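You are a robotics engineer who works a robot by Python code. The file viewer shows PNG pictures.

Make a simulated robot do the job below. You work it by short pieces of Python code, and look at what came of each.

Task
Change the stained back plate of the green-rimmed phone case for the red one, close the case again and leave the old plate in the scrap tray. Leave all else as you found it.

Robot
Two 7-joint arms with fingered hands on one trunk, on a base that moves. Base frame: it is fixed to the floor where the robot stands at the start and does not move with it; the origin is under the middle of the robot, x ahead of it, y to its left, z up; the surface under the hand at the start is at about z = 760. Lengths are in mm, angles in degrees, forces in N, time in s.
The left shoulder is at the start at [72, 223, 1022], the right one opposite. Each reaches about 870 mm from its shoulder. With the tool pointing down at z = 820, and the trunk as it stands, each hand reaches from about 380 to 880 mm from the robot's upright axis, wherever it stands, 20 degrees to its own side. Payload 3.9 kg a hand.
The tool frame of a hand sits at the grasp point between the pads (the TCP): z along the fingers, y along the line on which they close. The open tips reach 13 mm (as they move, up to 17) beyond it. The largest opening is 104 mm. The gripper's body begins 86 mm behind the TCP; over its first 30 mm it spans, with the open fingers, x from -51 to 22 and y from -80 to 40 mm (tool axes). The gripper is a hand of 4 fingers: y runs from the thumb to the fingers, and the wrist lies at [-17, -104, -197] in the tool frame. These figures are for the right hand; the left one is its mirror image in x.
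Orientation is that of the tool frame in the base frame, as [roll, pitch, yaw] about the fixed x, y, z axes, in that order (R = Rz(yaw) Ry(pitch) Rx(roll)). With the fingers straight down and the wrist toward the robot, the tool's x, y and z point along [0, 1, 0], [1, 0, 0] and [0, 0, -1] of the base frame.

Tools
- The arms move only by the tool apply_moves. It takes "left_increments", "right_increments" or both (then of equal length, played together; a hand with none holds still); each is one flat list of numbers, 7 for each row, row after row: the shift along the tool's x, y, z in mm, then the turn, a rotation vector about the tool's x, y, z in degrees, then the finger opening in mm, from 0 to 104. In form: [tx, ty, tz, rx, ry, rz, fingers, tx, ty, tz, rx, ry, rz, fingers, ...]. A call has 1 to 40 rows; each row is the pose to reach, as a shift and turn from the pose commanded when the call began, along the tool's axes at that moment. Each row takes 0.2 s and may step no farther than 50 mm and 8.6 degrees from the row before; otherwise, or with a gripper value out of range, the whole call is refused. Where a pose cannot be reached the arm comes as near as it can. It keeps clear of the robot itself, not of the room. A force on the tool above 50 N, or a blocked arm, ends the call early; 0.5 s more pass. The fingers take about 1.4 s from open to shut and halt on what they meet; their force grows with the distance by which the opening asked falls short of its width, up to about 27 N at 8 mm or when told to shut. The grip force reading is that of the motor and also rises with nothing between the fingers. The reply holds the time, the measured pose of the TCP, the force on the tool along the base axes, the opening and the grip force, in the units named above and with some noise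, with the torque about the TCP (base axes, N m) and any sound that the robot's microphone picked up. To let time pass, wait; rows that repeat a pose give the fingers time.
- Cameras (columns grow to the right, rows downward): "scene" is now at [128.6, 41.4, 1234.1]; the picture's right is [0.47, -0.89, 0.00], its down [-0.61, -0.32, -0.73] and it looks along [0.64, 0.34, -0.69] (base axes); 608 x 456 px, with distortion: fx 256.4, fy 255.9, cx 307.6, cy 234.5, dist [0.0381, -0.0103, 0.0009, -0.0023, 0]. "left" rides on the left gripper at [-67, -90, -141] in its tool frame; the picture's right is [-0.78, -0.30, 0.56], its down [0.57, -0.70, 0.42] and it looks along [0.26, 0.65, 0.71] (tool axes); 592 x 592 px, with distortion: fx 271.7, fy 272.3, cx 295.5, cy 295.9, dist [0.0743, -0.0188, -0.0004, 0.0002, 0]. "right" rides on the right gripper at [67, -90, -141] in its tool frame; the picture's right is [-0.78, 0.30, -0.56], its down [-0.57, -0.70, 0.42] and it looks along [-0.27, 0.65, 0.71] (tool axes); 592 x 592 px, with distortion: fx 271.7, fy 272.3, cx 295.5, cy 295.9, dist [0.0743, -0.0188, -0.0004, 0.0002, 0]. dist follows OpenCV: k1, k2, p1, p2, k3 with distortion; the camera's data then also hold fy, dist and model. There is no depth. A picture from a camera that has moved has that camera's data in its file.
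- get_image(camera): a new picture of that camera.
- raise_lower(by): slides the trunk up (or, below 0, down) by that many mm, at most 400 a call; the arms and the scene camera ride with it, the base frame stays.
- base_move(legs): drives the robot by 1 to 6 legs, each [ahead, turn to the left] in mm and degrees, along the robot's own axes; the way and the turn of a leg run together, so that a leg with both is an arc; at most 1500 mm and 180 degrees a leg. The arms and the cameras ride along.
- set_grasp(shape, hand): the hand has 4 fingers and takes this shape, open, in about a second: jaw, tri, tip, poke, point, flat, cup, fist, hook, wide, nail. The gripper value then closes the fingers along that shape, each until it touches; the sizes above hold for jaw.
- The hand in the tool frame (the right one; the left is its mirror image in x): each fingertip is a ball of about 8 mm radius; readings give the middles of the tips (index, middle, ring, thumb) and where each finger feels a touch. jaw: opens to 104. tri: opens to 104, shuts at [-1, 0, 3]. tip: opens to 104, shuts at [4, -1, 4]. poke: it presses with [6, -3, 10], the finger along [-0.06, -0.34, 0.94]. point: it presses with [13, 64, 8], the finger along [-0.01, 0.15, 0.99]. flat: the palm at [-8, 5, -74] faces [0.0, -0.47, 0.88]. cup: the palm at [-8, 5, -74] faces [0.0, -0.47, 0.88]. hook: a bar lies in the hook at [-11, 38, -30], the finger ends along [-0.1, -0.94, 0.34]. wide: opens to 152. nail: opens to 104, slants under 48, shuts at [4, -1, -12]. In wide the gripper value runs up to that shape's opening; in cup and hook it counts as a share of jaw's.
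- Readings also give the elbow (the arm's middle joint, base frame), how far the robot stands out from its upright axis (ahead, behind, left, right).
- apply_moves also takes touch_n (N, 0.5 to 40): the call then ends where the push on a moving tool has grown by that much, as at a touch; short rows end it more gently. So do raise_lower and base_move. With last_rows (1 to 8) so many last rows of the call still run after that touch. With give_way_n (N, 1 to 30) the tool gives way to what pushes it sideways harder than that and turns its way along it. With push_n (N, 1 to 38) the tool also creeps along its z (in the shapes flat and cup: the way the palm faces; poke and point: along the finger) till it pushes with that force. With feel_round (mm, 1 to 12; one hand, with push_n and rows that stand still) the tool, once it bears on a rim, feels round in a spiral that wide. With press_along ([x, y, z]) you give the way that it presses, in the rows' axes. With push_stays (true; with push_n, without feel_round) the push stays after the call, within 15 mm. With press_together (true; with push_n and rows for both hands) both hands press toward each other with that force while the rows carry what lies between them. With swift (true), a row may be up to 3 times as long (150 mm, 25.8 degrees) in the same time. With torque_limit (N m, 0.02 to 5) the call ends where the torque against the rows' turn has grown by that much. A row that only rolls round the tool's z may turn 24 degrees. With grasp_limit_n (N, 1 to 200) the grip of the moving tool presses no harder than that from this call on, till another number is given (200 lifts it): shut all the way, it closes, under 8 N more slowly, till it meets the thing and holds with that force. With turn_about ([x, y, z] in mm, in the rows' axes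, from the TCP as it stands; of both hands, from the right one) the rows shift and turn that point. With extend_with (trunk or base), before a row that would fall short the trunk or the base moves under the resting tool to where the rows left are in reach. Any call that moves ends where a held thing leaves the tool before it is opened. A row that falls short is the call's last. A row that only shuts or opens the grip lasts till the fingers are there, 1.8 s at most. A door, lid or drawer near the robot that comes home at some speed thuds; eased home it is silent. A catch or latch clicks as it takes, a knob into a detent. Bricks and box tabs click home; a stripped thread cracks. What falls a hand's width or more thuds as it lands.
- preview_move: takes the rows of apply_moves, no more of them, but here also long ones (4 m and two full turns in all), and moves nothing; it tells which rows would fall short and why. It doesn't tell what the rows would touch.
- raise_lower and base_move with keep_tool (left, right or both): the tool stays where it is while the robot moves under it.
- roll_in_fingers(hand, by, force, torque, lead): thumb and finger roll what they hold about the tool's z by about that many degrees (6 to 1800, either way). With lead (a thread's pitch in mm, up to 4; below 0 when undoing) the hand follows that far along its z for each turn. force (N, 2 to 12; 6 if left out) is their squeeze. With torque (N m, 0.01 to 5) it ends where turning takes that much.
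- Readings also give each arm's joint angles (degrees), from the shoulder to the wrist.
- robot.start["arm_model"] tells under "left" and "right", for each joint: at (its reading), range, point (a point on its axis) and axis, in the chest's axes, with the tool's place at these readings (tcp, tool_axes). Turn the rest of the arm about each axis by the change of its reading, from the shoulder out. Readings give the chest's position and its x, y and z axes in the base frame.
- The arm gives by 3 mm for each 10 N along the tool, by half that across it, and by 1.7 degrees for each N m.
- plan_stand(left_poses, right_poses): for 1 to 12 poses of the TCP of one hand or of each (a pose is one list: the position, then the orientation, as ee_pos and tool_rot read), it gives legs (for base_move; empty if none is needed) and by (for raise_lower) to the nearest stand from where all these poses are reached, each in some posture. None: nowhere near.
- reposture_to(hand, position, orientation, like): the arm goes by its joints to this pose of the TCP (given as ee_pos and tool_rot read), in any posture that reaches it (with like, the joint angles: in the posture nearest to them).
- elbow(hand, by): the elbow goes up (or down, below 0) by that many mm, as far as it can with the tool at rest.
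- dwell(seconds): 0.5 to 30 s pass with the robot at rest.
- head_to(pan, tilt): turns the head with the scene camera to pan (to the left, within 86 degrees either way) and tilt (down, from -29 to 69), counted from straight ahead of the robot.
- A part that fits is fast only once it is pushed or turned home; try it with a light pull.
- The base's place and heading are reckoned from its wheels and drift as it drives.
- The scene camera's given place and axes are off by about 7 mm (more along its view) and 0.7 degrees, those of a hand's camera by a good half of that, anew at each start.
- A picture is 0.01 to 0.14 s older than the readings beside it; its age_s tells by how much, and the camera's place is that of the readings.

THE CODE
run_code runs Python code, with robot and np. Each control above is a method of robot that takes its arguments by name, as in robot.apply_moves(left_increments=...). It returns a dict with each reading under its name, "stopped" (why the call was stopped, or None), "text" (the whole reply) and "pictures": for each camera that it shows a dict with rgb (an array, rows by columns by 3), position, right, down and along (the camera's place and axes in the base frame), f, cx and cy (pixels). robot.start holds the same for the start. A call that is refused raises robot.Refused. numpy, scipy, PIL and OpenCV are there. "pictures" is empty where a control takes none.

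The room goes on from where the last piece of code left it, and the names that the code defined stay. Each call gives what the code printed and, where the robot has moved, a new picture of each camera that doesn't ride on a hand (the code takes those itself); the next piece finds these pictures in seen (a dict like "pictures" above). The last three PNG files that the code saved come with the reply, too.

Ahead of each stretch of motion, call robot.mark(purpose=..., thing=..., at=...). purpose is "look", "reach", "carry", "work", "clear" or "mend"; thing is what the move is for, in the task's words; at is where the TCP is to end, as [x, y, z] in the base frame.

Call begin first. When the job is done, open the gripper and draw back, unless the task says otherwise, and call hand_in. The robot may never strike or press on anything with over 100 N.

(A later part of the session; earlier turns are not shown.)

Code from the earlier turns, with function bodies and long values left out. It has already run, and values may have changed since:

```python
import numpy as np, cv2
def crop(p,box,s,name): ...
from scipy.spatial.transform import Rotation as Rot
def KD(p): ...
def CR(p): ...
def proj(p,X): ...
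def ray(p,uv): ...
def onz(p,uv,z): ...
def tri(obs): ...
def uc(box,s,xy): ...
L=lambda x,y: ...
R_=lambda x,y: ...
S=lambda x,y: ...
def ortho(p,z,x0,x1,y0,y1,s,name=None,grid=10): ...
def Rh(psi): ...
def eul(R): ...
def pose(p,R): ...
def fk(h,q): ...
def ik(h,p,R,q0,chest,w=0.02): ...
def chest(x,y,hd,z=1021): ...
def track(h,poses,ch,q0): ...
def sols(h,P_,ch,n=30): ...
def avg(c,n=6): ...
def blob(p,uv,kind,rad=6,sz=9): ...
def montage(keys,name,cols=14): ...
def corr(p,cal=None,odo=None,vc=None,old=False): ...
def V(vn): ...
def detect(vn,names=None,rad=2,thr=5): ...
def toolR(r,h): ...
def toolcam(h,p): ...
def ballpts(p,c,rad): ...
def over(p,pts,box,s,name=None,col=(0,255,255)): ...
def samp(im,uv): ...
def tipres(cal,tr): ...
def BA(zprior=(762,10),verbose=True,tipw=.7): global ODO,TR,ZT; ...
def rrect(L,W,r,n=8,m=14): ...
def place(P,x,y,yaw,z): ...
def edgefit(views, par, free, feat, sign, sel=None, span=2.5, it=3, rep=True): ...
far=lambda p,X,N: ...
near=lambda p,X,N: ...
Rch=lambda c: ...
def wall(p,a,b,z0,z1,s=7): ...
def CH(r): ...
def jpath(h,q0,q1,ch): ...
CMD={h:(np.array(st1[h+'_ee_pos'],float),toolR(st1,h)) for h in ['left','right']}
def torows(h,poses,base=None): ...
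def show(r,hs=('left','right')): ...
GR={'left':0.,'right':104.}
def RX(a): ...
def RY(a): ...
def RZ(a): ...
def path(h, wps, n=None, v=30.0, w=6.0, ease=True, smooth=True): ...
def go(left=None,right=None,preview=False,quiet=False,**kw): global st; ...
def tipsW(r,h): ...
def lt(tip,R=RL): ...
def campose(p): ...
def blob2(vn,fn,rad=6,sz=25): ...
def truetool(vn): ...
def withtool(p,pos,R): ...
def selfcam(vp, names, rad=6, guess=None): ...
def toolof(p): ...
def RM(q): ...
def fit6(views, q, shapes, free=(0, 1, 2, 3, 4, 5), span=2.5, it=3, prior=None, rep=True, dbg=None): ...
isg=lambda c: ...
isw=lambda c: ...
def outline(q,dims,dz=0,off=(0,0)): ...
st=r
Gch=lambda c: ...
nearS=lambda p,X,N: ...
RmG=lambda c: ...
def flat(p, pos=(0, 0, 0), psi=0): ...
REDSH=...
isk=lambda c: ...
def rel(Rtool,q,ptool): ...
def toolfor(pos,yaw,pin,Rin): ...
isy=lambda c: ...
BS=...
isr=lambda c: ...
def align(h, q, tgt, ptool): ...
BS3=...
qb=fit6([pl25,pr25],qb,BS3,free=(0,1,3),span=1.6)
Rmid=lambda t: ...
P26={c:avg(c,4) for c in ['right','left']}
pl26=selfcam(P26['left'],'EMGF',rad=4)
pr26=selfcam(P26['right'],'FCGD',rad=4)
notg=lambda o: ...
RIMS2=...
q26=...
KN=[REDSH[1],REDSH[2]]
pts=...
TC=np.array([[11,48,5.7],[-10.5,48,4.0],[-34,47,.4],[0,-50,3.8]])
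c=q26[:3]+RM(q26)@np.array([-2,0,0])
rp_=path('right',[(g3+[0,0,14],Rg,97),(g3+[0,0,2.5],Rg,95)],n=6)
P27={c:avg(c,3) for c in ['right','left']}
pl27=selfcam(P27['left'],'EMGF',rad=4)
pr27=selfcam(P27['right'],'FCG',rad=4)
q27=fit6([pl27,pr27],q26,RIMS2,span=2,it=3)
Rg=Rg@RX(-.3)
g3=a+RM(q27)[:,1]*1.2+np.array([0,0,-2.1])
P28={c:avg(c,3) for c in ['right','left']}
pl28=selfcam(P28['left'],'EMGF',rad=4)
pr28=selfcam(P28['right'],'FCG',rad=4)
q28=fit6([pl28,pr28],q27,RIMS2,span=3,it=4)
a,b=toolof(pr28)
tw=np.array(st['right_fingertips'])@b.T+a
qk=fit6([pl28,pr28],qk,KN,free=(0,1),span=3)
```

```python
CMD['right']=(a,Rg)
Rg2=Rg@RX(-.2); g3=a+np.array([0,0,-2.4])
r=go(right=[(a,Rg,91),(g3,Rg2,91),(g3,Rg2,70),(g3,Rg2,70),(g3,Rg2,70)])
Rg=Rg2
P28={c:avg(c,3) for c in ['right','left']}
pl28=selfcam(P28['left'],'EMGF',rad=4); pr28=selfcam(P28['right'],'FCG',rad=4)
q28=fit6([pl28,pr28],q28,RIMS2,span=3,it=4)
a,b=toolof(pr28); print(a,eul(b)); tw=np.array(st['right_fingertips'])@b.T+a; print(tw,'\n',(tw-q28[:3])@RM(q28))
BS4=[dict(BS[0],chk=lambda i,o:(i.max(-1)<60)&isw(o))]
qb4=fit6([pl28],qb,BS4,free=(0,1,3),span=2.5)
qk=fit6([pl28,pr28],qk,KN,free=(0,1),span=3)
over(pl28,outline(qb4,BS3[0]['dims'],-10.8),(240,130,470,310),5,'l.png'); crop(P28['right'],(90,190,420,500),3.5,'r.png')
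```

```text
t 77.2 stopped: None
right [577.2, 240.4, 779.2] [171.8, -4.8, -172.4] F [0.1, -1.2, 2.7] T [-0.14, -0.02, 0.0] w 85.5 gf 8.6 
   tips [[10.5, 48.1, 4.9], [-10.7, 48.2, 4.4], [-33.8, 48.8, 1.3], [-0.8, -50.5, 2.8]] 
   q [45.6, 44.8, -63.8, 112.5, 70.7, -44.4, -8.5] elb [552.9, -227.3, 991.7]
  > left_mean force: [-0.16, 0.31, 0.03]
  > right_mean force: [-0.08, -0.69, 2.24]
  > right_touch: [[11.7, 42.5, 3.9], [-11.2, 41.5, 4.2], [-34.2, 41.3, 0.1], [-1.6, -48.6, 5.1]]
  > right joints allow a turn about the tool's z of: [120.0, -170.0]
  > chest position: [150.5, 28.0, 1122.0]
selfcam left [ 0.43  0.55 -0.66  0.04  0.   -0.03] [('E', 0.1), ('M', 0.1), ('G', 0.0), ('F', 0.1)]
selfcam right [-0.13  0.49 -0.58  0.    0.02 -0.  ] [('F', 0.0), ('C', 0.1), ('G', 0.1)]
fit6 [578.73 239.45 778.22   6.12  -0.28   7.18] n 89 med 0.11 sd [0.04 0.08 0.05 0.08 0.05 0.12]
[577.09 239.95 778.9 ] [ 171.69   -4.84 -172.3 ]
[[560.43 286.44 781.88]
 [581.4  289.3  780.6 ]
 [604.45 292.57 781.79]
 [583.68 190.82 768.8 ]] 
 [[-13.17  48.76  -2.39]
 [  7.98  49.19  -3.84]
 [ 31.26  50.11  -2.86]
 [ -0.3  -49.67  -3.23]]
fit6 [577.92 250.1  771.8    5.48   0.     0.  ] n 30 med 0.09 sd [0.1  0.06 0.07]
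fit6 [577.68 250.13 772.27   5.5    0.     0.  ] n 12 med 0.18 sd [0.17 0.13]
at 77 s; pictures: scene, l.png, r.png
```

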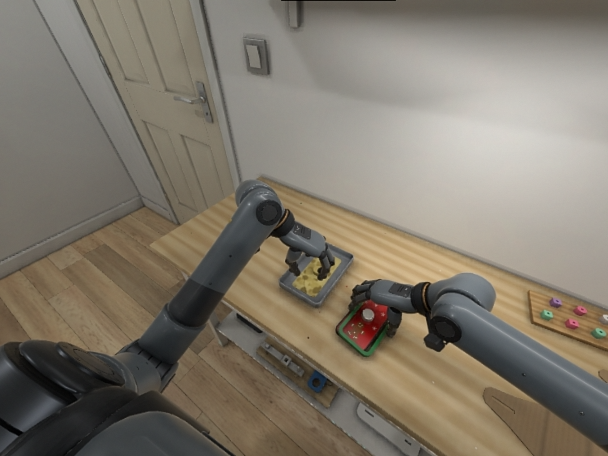

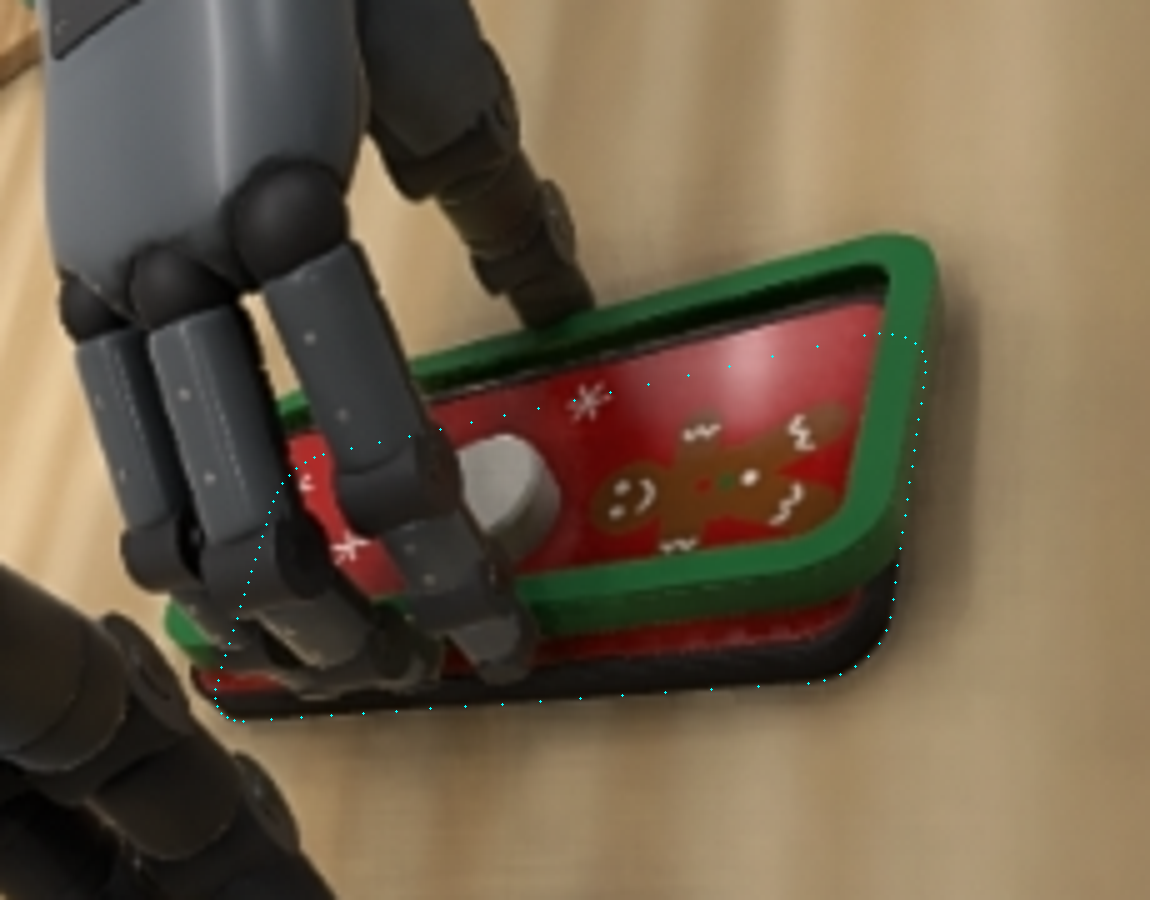

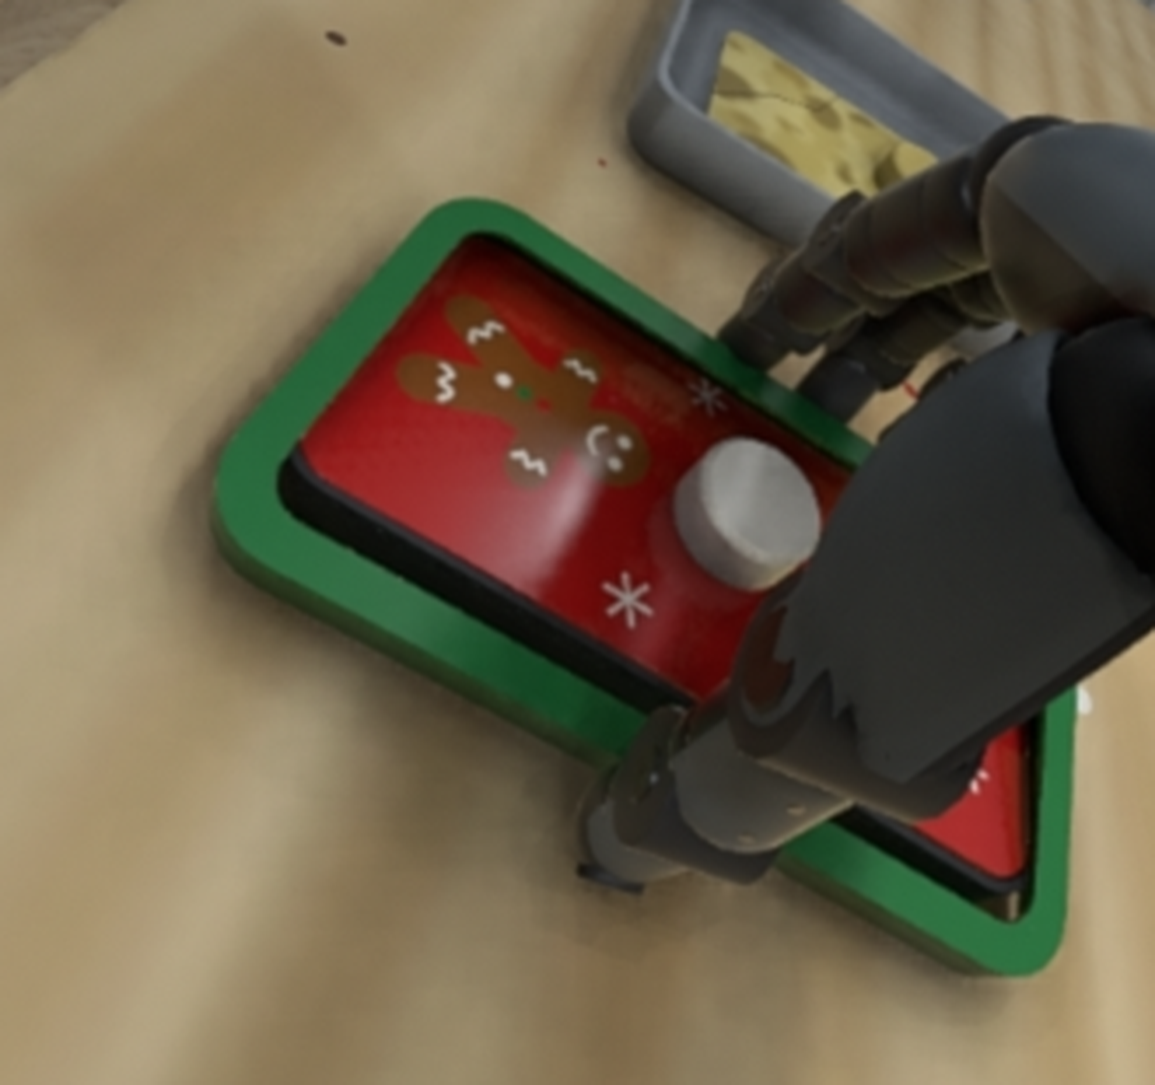

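```python
qb=np.array([577.85,250.1,771.8,5.45,0,0])
TG=np.r_[qb[:3]+RM(qb)@np.array([0,-.9,9.5]),5.45,0,4.5]
p,R=align('right',q28,TG,a); p0,R0=CMD['right']; print(p-p0,eul(R))
robot.mark(purpose='carry',thing='green rim, onto the phone case',at=[float(p[0]),float(p[1]),777])
r=go(right=[(p0+[0,0,3],R0,70),(p0+(p-p0)*[.3,.3,1],R,70),(p0+(p-p0)*[.75,.75,1],R,70),(p,R,70)])
P29={c:avg(c,3) for c in ['right','left']}
pl29=selfcam(P29['left'],'EMGF',rad=4); pr29=selfcam(P29['right'],'FCG',rad=4)
q29=TG.copy()
for sp in [3.5,2]: q29=fit6([pl29,pr29],q29,RIMS2,span=sp,it=3)
a,b=toolof(pr29); print(a,eul(b)); tw=np.array(st['right_fingertips'])@b.T+a; print((tw-q29[:3])@RM(q29))
qb4=fit6([pl29],qb4,BS4,free=(0,1,3),span=2.5)
qk=fit6([pl29,pr29],qk,KN,free=(0,1),span=3)
over(pl29,np.vstack([outline(qb4,BS3[0]['dims'],-10.8),outline(q29,RIMS2[0]['dims'])]),(240,130,470,310),5,'l.png'); over(pr29,outline(q29,RIMS2[0]['dims']),(90,190,420,500),3.5,'r.png');
```

```text
[-0.79  9.81  3.06] [ 173.95   -5.29 -173.31]
t 78.3 stopped: None
right [576.5, 251.4, 781.5] [174.0, -5.3, -173.4] F [0.3, 0.8, -0.6] T [-0.03, -0.01, 0.01] w 85.5 gf 9.2 
   tips [[10.5, 48.1, 4.9], [-10.7, 48.2, 4.4], [-33.9, 49.4, 0.3], [-1.7, -51.0, 3.4]] 
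   q [47.5, 42.5, -64.4, 110.9, 69.4, -46.8, -5.2] elb [555.2, -215.5, 991.0]
  > right_touch: [[10.8, 41.8, 4.2], [-11.4, 42.3, 3.5], [-34.3, 42.4, 0.7], [-1.1, -43.6, 2.3]]
  > right joints allow a turn about the tool's z of: [120.0, -170.0]
  > chest position: [150.9, 28.2, 1122.0]
selfcam left [ 0.43  0.33 -0.84  0.04  0.   -0.02] [('E', 0.1), ('M', 0.0), ('G', 0.1), ('F', 0.1)]
selfcam right [ 0.03 -2.07 -0.08 -0.04 -0.03  0.02] [('F', 0.1), ('C', 0.1), ('G', 0.1)]
fit6 [578.74 248.78 780.02   5.25  -0.28   5.62] n 111 med 0.10 sd [0.04 0.05 0.05 0.05 0.05 0.11]
fit6 [578.73 248.79 780.01   5.25  -0.3    5.65] n 110 med 0.09 sd [0.04 0.05 0.05 0.05 0.05 0.11]
[577.14 249.33 780.93] [ 173.84   -5.44 -173.23]
[[-13.24  48.72  -2.53]
 [  7.9   49.17  -4.2 ]
 [ 31.38  50.73  -2.47]
 [  0.62 -50.17  -3.13]]
fit6 [577.9 248.9 771.8   4.3   0.    0. ] n 17 med 0.16 sd [0.12 0.13 0.11]
fit6 [578.59 250.37 772.27   5.5    0.     0.  ] n 23 med 0.17 sd [0.11 0.08]
at 78 s; pictures: scene, l.png, r.png
```

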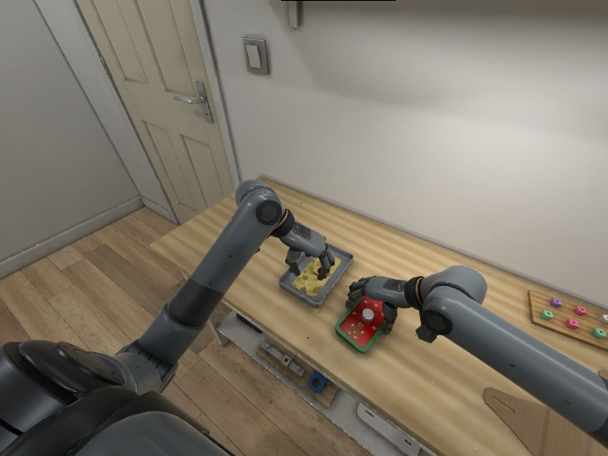

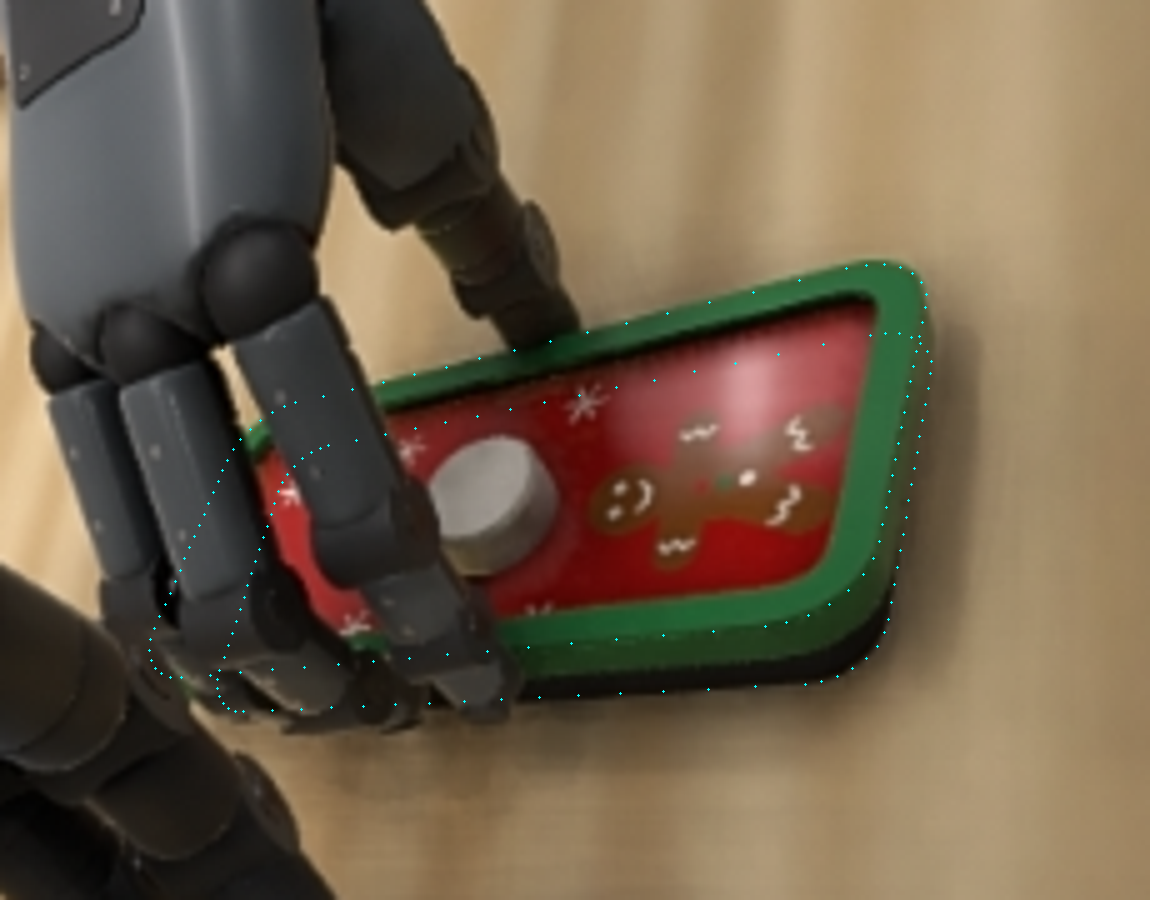

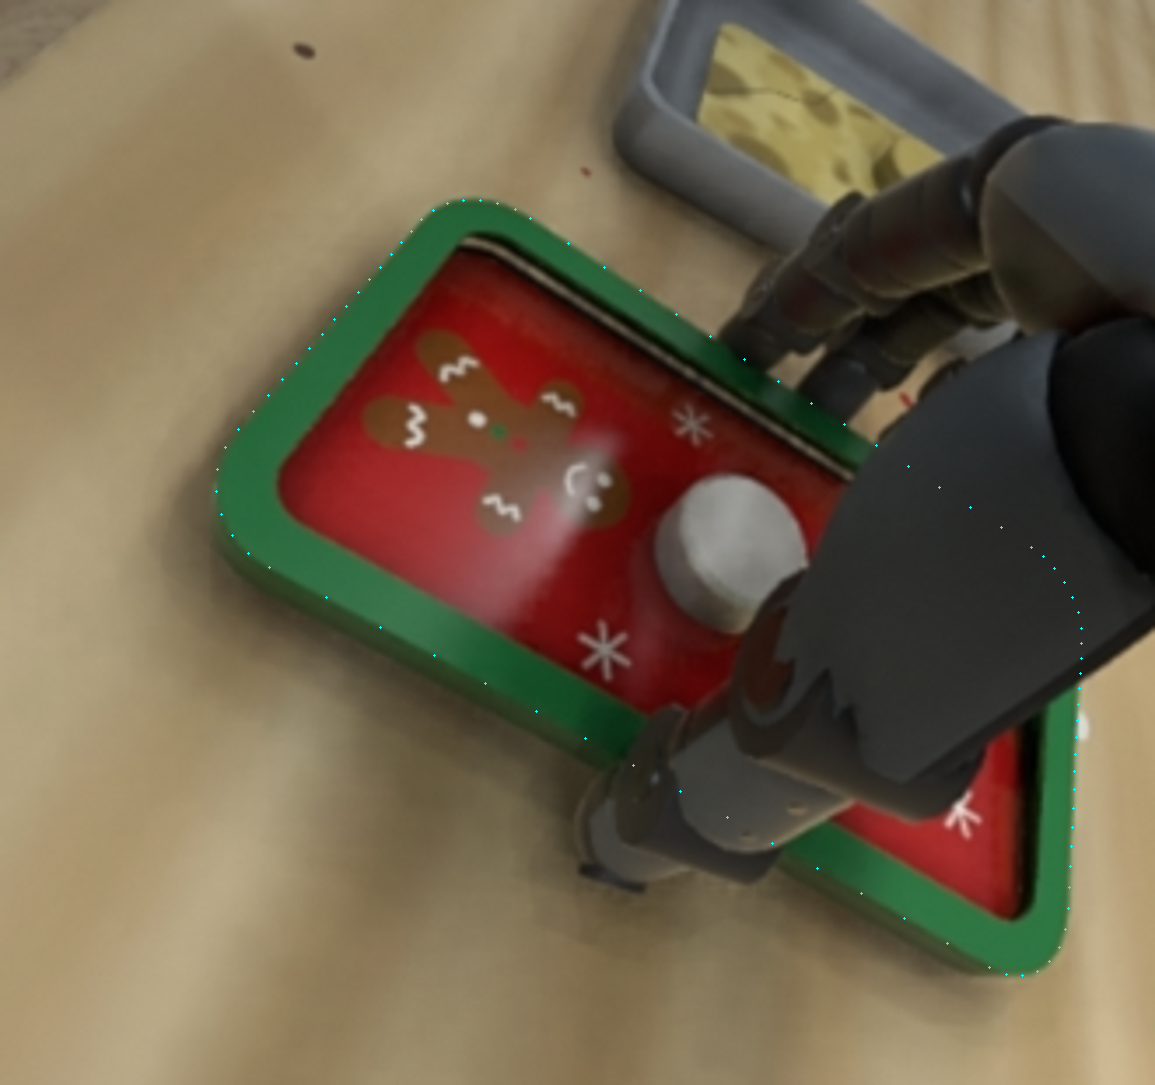

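```python
qb=np.array([578.7,250.35,771.8,5.45,0,0])
TG=np.r_[qb[:3]+RM(qb)@np.array([0,.2,3.2]),5.4,0,0]
p,R=align('right',q29,TG,a); p0,R0=CMD['right']; print(p-p0,eul(R))
Rm_=lambda t:R0@Rot.from_rotvec(Rot.from_matrix(R0.T@R).as_rotvec()*t).as_matrix()
r=go(right=[(p0+(p-p0)*[.7,.7,.15],Rm_(.2),70),(p0+(p-p0)*[1,1,.4],Rm_(.5),70),(p0+(p-p0)*[1,1,.75],Rm_(.8),70),(p,R,70)])
P30={c:avg(c,3) for c in ['right','left']}
pl30=selfcam(P30['left'],'EMGF',rad=4); pr30=selfcam(P30['right'],'FCG',rad=4)
q30=TG.copy()
for sp in [3.5,2]: q30=fit6([pl30,pr30],q30,RIMS2,span=sp,it=3)
a,b=toolof(pr30); print(a,eul(b)); tw=np.array(st['right_fingertips'])@b.T+a; print(tw,'\n',(tw-q30[:3])@RM(q30))
qk=fit6([pl30,pr30],qk,KN,free=(0,1),span=3)
crop(P30['right'],(90,190,420,500),3.5,'r.png'); crop(P30['left'],(240,130,470,310),5,'l.png')
```

```text
[-0.05  1.85 -5.07] [ 179.62   -5.7  -173.72]
t 79.5 stopped: None
right [577.6, 251.4, 777.5] [179.6, -5.7, -173.9] F [-0.6, -0.2, -0.6] T [0.01, -0.01, 0.02] w 83.7 gf 9.4 
   tips [[10.5, 48.1, 4.9], [-10.7, 48.2, 4.4], [-33.6, 48.5, 0.6], [0.7, -50.2, 2.7]] 
   q [50.8, 40.0, -66.1, 108.7, 68.9, -52.0, -2.2] elb [566.5, -194.6, 994.3]
  > right_touch: [[11.5, 42.5, 4.3], [-10.7, 42.9, 4.0], [-33.5, 41.9, 0.8], [0.9, -44.2, 2.3]]
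  > right joints allow a turn about the tool's z of: [110.0, -170.0]
  > chest position: [150.9, 28.4, 1122.0]
selfcam left [ 0.37  0.61 -0.8   0.06  0.   -0.01] [('E', 0.1), ('M', 0.0), ('G', 0.1), ('F', 0.1)]
selfcam right [-0.13 -0.3   0.18  0.01  0.03 -0.03] [('F', 0.1), ('C', 0.1), ('G', 0.1)]
fit6 [577.8  250.62 776.58   4.58  -0.17  -0.95] n 105 med 0.11 sd [0.04 0.06 0.05 0.06 0.05 0.11]
fit6 [577.8  250.63 776.58   4.58  -0.17  -0.97] n 104 med 0.11 sd [0.04 0.06 0.05 0.07 0.05 0.12]
[576.71 251.19 776.87] [ 179.62   -5.76 -173.8 ]
[[560.67 297.86 773.37]
 [581.68 300.24 771.74]
 [604.68 303.01 773.22]
 [581.13 201.19 773.92]] 
 [[-13.31  48.5   -2.35]
 [  7.81  49.22  -4.03]
 [ 30.97  50.12  -2.6 ]
 [ -0.64 -49.49  -3.49]]
fit6 [578.2  250.46 772.27   5.5    0.     0.  ] n 28 med 0.15 sd [0.1  0.07]
at 80 s; pictures: scene, r.png, l.png
```

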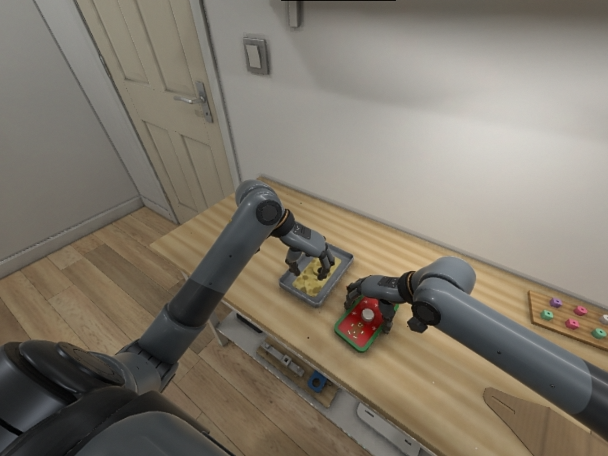

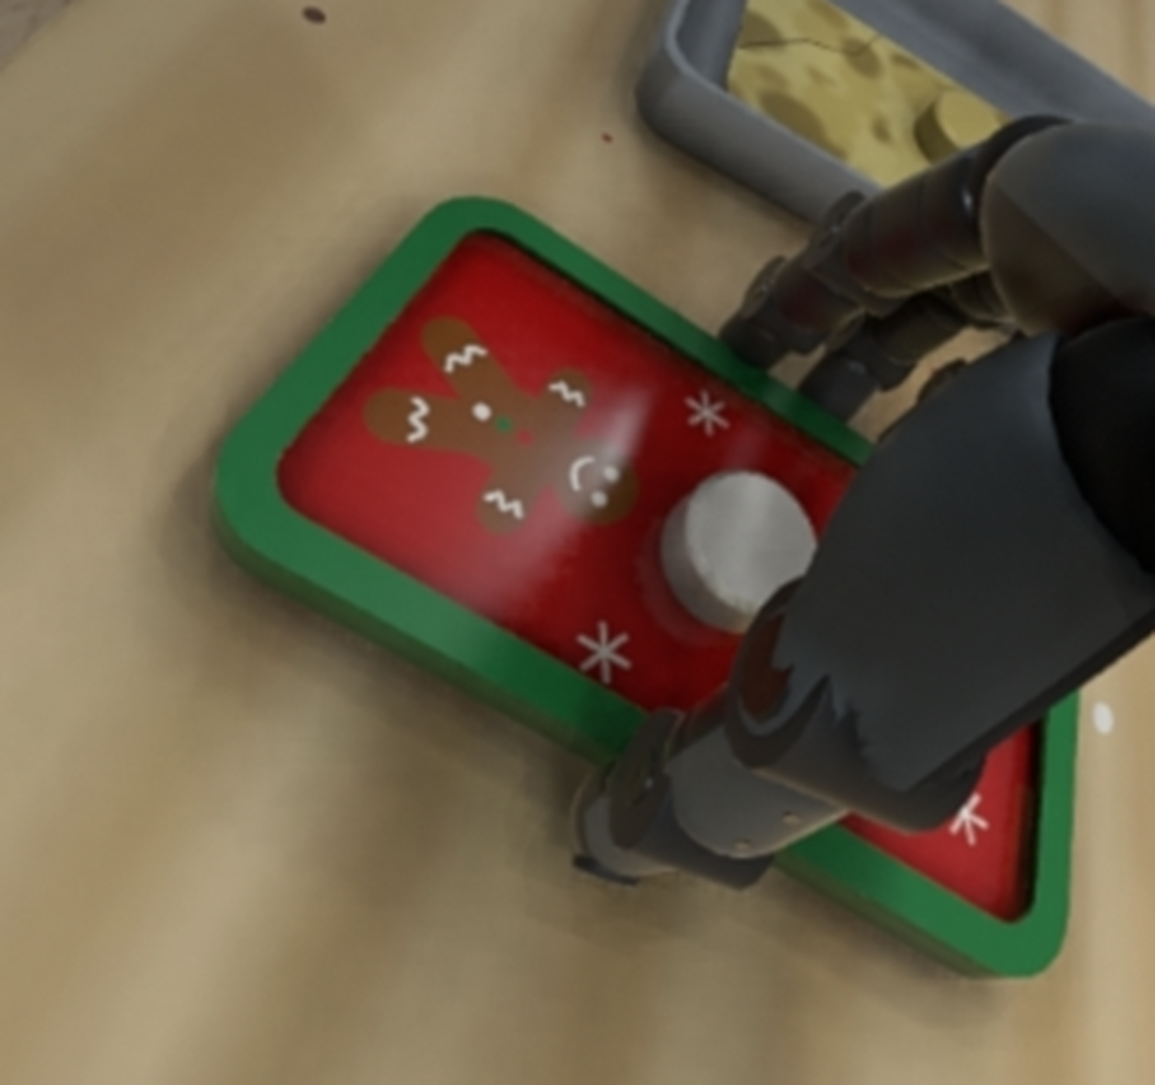

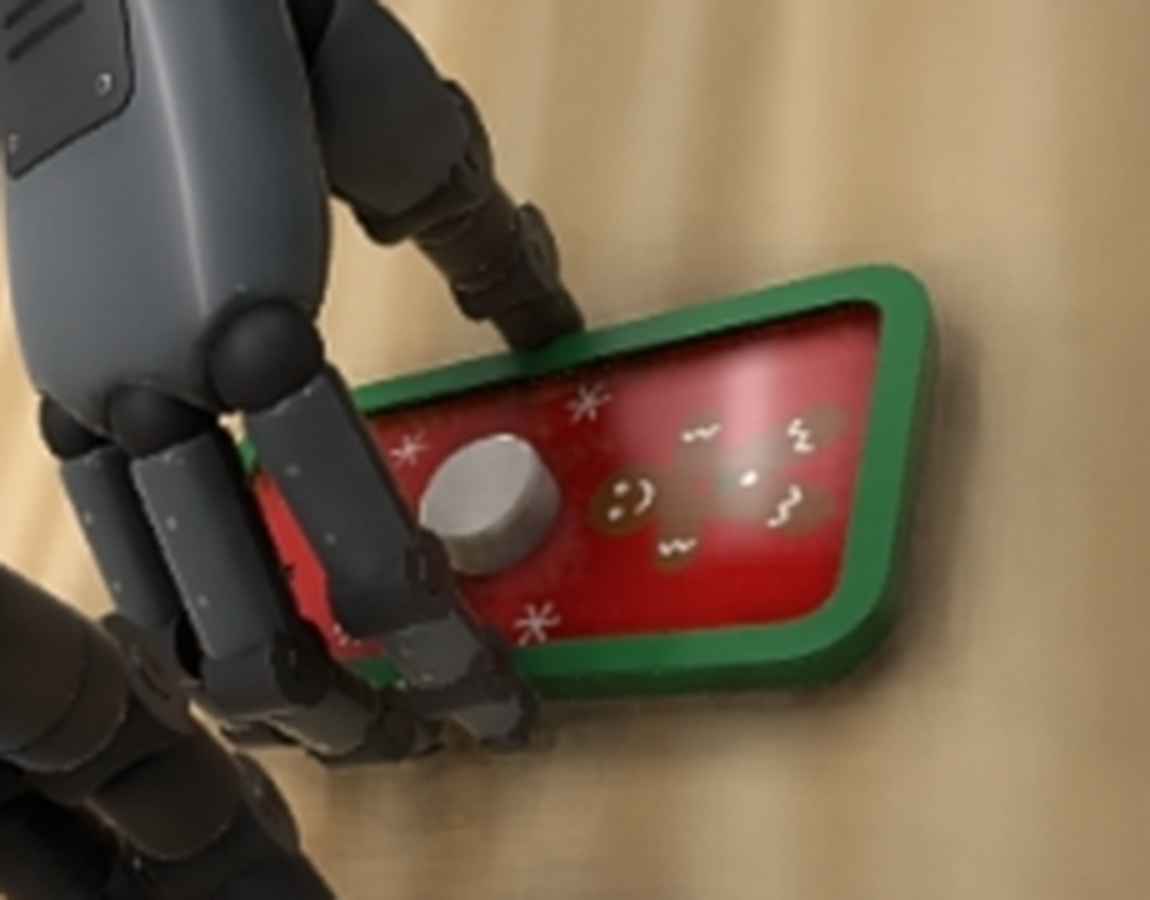

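```python
p0,R0=CMD['right']
robot.mark(purpose='work',thing='press the green rim home on the phone case',at=[float(a[0]),float(a[1]),773.5])
R1=R0@RX(-1.2)@RY(-.5)
dn=[float(v) for v in R0.T@np.array([0,0,-1.])]
r=go(right=[(p0,R1,70)]*7,grasp_limit_n=22,push_n=16,press_along=dn)
P31={c:avg(c,3) for c in ['right','left']}
pl31=selfcam(P31['left'],'EMGF',rad=4); pr31=selfcam(P31['right'],'FCG',rad=4)
q31=q30-[0,0,2,0,0,0]
for sp in [3.5,2]: q31=fit6([pl31,pr31],q31,RIMS2,span=sp,it=3)
a,b=toolof(pr31); print(a,eul(b)); tw=np.array(st['right_fingertips'])@b.T+a; print(tw,'\n',(tw-q31[:3])@RM(q31))
crop(P31['right'],(90,190,420,500),3.5,'r.png'); crop(P31['left'],(240,130,470,310),5,'l.png')
```

```text
t 81.1 stopped: None
right [577.9, 251.7, 772.7] [178.6, -5.0, -173.8] F [-1.5, -3.0, 14.7] T [-0.14, -0.06, -0.06] w 83.3 gf 21.8 
   tips [[11.3, 46.9, 5.1], [-10.7, 48.2, 4.4], [-35.1, 46.3, 0.1], [-1.1, -49.9, 2.9]] 
   q [49.8, 40.0, -66.3, 108.5, 67.7, -50.5, -2.8] elb [563.2, -197.3, 993.9]
  > left_mean force: [-0.16, -0.2, -0.06]
  > right_mean force: [-0.3, -1.98, 14.45]
  > right_touch: [[10.7, 41.5, 3.4], [-13.2, 43.9, 7.2], [-34.5, 42.6, -0.2], [-0.6, -44.2, 1.3]]
  > right joints allow a turn about the tool's z of: [120.0, -160.0]
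  > chest position: [150.0, 27.2, 1121.7]
  > heard: snap
selfcam left [-0.02  0.22 -0.69  0.05  0.02 -0.02] [('E', 0.1), ('M', 0.1), ('G', 0.0), ('F', 0.0)]
selfcam right [ 0.75 -0.02 -0.05  0.01  0.01 -0.04] [('F', 0.1), ('C', 0.1), ('G', 0.2)]
fit6 [578.08 251.01 773.63   5.06  -0.09  -0.09] n 121 med 0.10 sd [0.04 0.04 0.05 0.05 0.05 0.1 ]
fit6 [578.08 251.01 773.63   5.06  -0.08  -0.1 ] n 120 med 0.10 sd [0.04 0.04 0.05 0.05 0.04 0.1 ]
[576.34 251.89 772.56] [ 178.43   -4.99 -173.77]
[[559.71 297.38 769.75]
 [581.42 301.03 768.57]
 [606.17 301.71 770.67]
 [582.46 202.46 768.22]] 
 [[-14.21  47.81  -3.78]
 [  7.74  49.54  -4.99]
 [ 32.46  48.03  -2.92]
 [  0.07 -48.74  -5.5 ]]
at 81 s; pictures: scene, r.png, l.png
```

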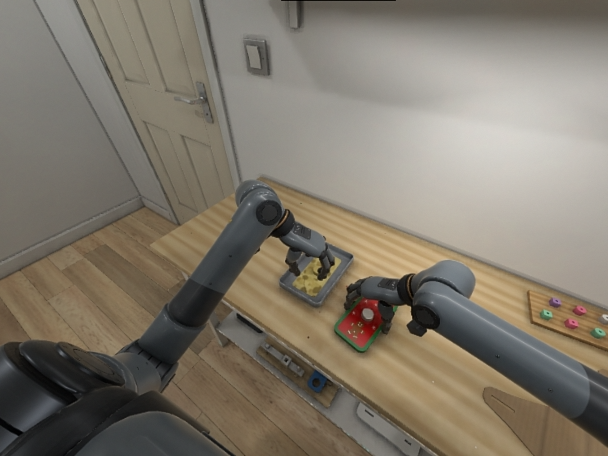

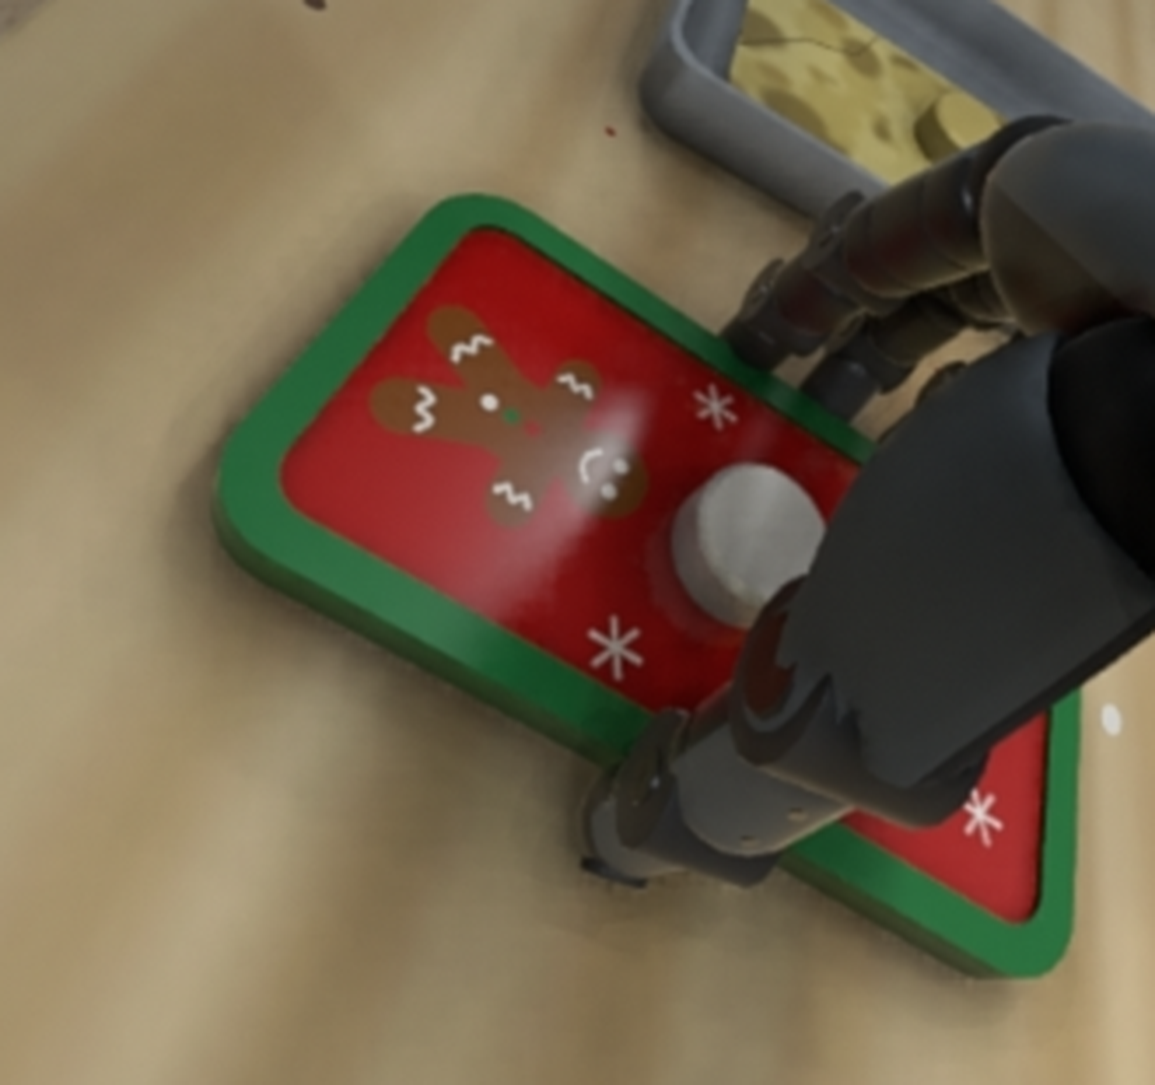

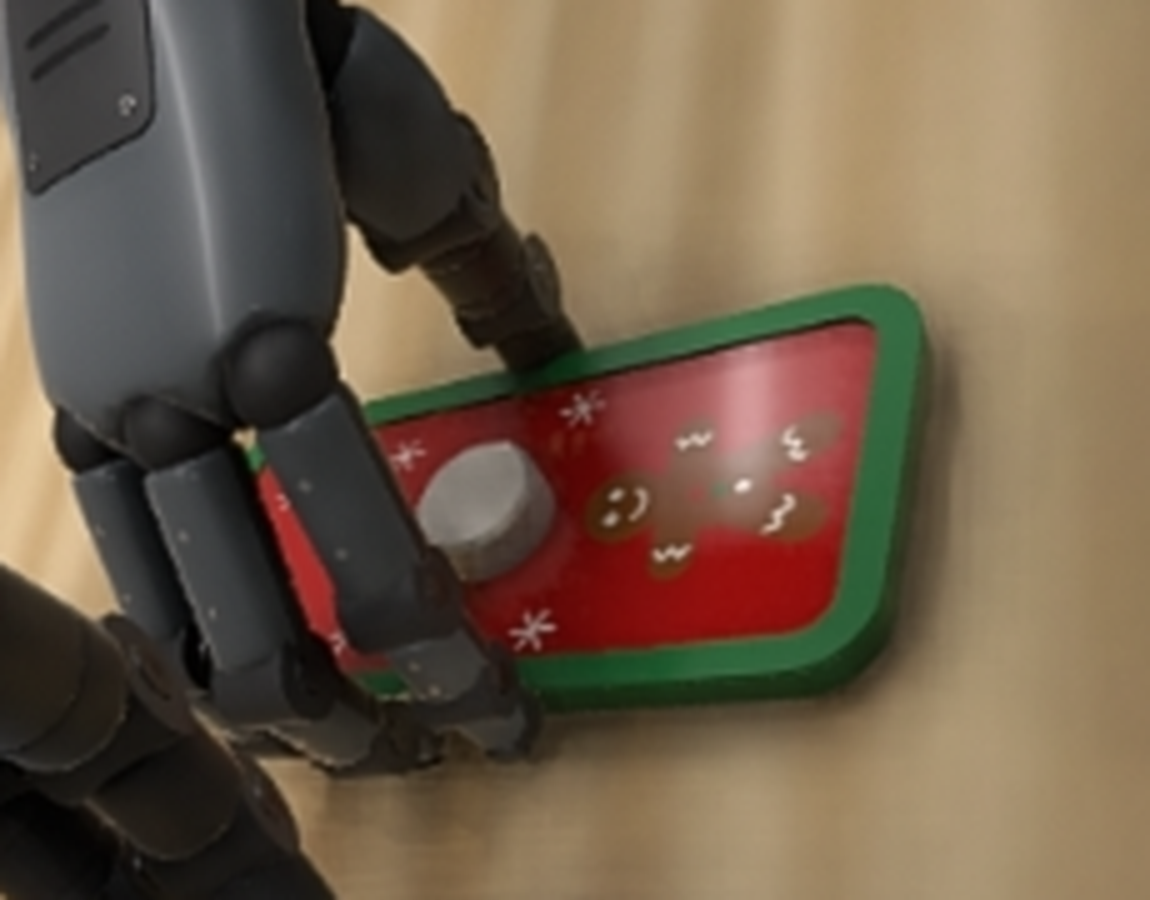

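```python
CMD['right']=(a-[0,0,4.4],R1); p0=CMD['right'][0]
rp_=[(p0+[0,0,4],R1,70),(p0+[0,0,5],R1,97),(p0+[0,0,7],R1,100),(p0+[0,0,17],R1,102)]
sv=CMD['right']; CMD['right']=(rp_[-1][0],R1); GR['right']=102
rp_+=path('right',[(p0+[0,-5,55],R1,104),(np.array([590,120,885.]),Rh(88),104)],n=9); CMD['right']=sv
lp_=[(CMD['left'][0],CMD['left'][1],40)]*3+path('left',[(np.array([490,440,900.]),Rh(-40),104)],n=10)
rr=go(lp_,rp_,preview=True)
if 'every row' in rr['text']:
    robot.mark(purpose='clear',thing='phone case, closed',at=[590,120,885])
    r=go(lp_,rp_)
    P32={c:avg(c,4) for c in ['right','left','scene']}
    pl32=selfcam(P32['left'],'EMGFB',rad=4); pr32=selfcam(P32['right'],'FCGADE',rad=4)
    q32=q31.copy()
    for sp in [3.5,2]: q32=fit6([pl32,pr32],q32,RIMS2,span=sp,it=3)
    qk=fit6([pl32,pr32],np.r_[q32[:2],771.8,5,0,0],KN,free=(0,1,2),span=3)
    crop(P32['right'],(100,130,420,420),3.5,'r.png'); crop(P32['left'],(200,110,480,470),3.2,'l.png'); crop(P32['scene'],(260,190,440,370),6,'s.png')
```

```text
every row is in reach
left fingertips at the last pose, as now bent (base frame): [[506.0, 417.0, 896.0], [519.0, 432.0, 896.0], [505.0, 469.0, 954.0], [469.0, 460.0, 897.0]]
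right fingertips at the last pose, as now bent (base frame): [[581.0, 168.0, 876.0], [603.0, 168.0, 877.0], [626.0, 166.0, 881.0], [590.0, 71.0, 879.0]]
t 84.3 stopped: None
left [491.4, 443.2, 900.1] [179.9, 0.1, 49.5] F [0.5, 0.4, 0.8] T [0.01, -0.02, -0.02] w 95.4 gf 0.0 
   tips [[-12.8, 57.3, 2.8], [11.7, 59.0, 3.8], [29.9, -6.8, -54.0], [-0.6, -59.8, -0.3]] 
   q [6.2, 40.5, 10.6, 128.0, 74.8, -98.0, -27.7] elb [129.6, 462.4, 909.9]
right [590.1, 120.3, 882.7] [-179.5, 0.0, 177.9] F [0.9, -0.3, 0.4] T [0.0, 0.0, 0.02] w 102.7 gf 0.1 
   tips [[11.8, 57.5, 2.9], [-11.5, 58.6, 3.8], [-35.2, 58.9, 0.2], [0.1, -60.4, 1.3]] 
   q [43.9, 70.2, -50.6, 136.9, 73.3, -55.4, 6.0] elb [529.9, -328.2, 1070.2]
  > left joints allow a turn about the tool's z of: [170.0, -100.0]
  > right joints allow a turn about the tool's z of: [140.0, -200.0]
  > chest position: [151.4, 27.7, 1121.0]
selfcam left [ 0.57  0.67 -0.3   0.05  0.   -0.04] [('E', 0.1), ('M', 0.1), ('G', 0.1), ('F', 0.0), ('B', 0.2)]
selfcam right [ 0.37 -0.12  0.84  0.02 -0.05 -0.05] [('F', 0.1), ('G', 9.1), ('A', 0.4), ('D', 2.0), ('E', 0.1)]
fit6 [577.32 251.17 773.08   5.84   0.34  -0.34] n 101 med 0.16 sd [0.05 0.07 0.07 0.06 0.08 0.16]
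fit6 [577.32 251.19 773.06   5.83   0.35  -0.33] n 101 med 0.16 sd [0.05 0.07 0.07 0.06 0.08 0.17]
fit6 [577.61 251.47 772.48   5.     0.     0.  ] n 53 med 0.18 sd [0.08 0.06 0.07]
at 86 s; pictures: scene, r.png, l.png, s.png
```

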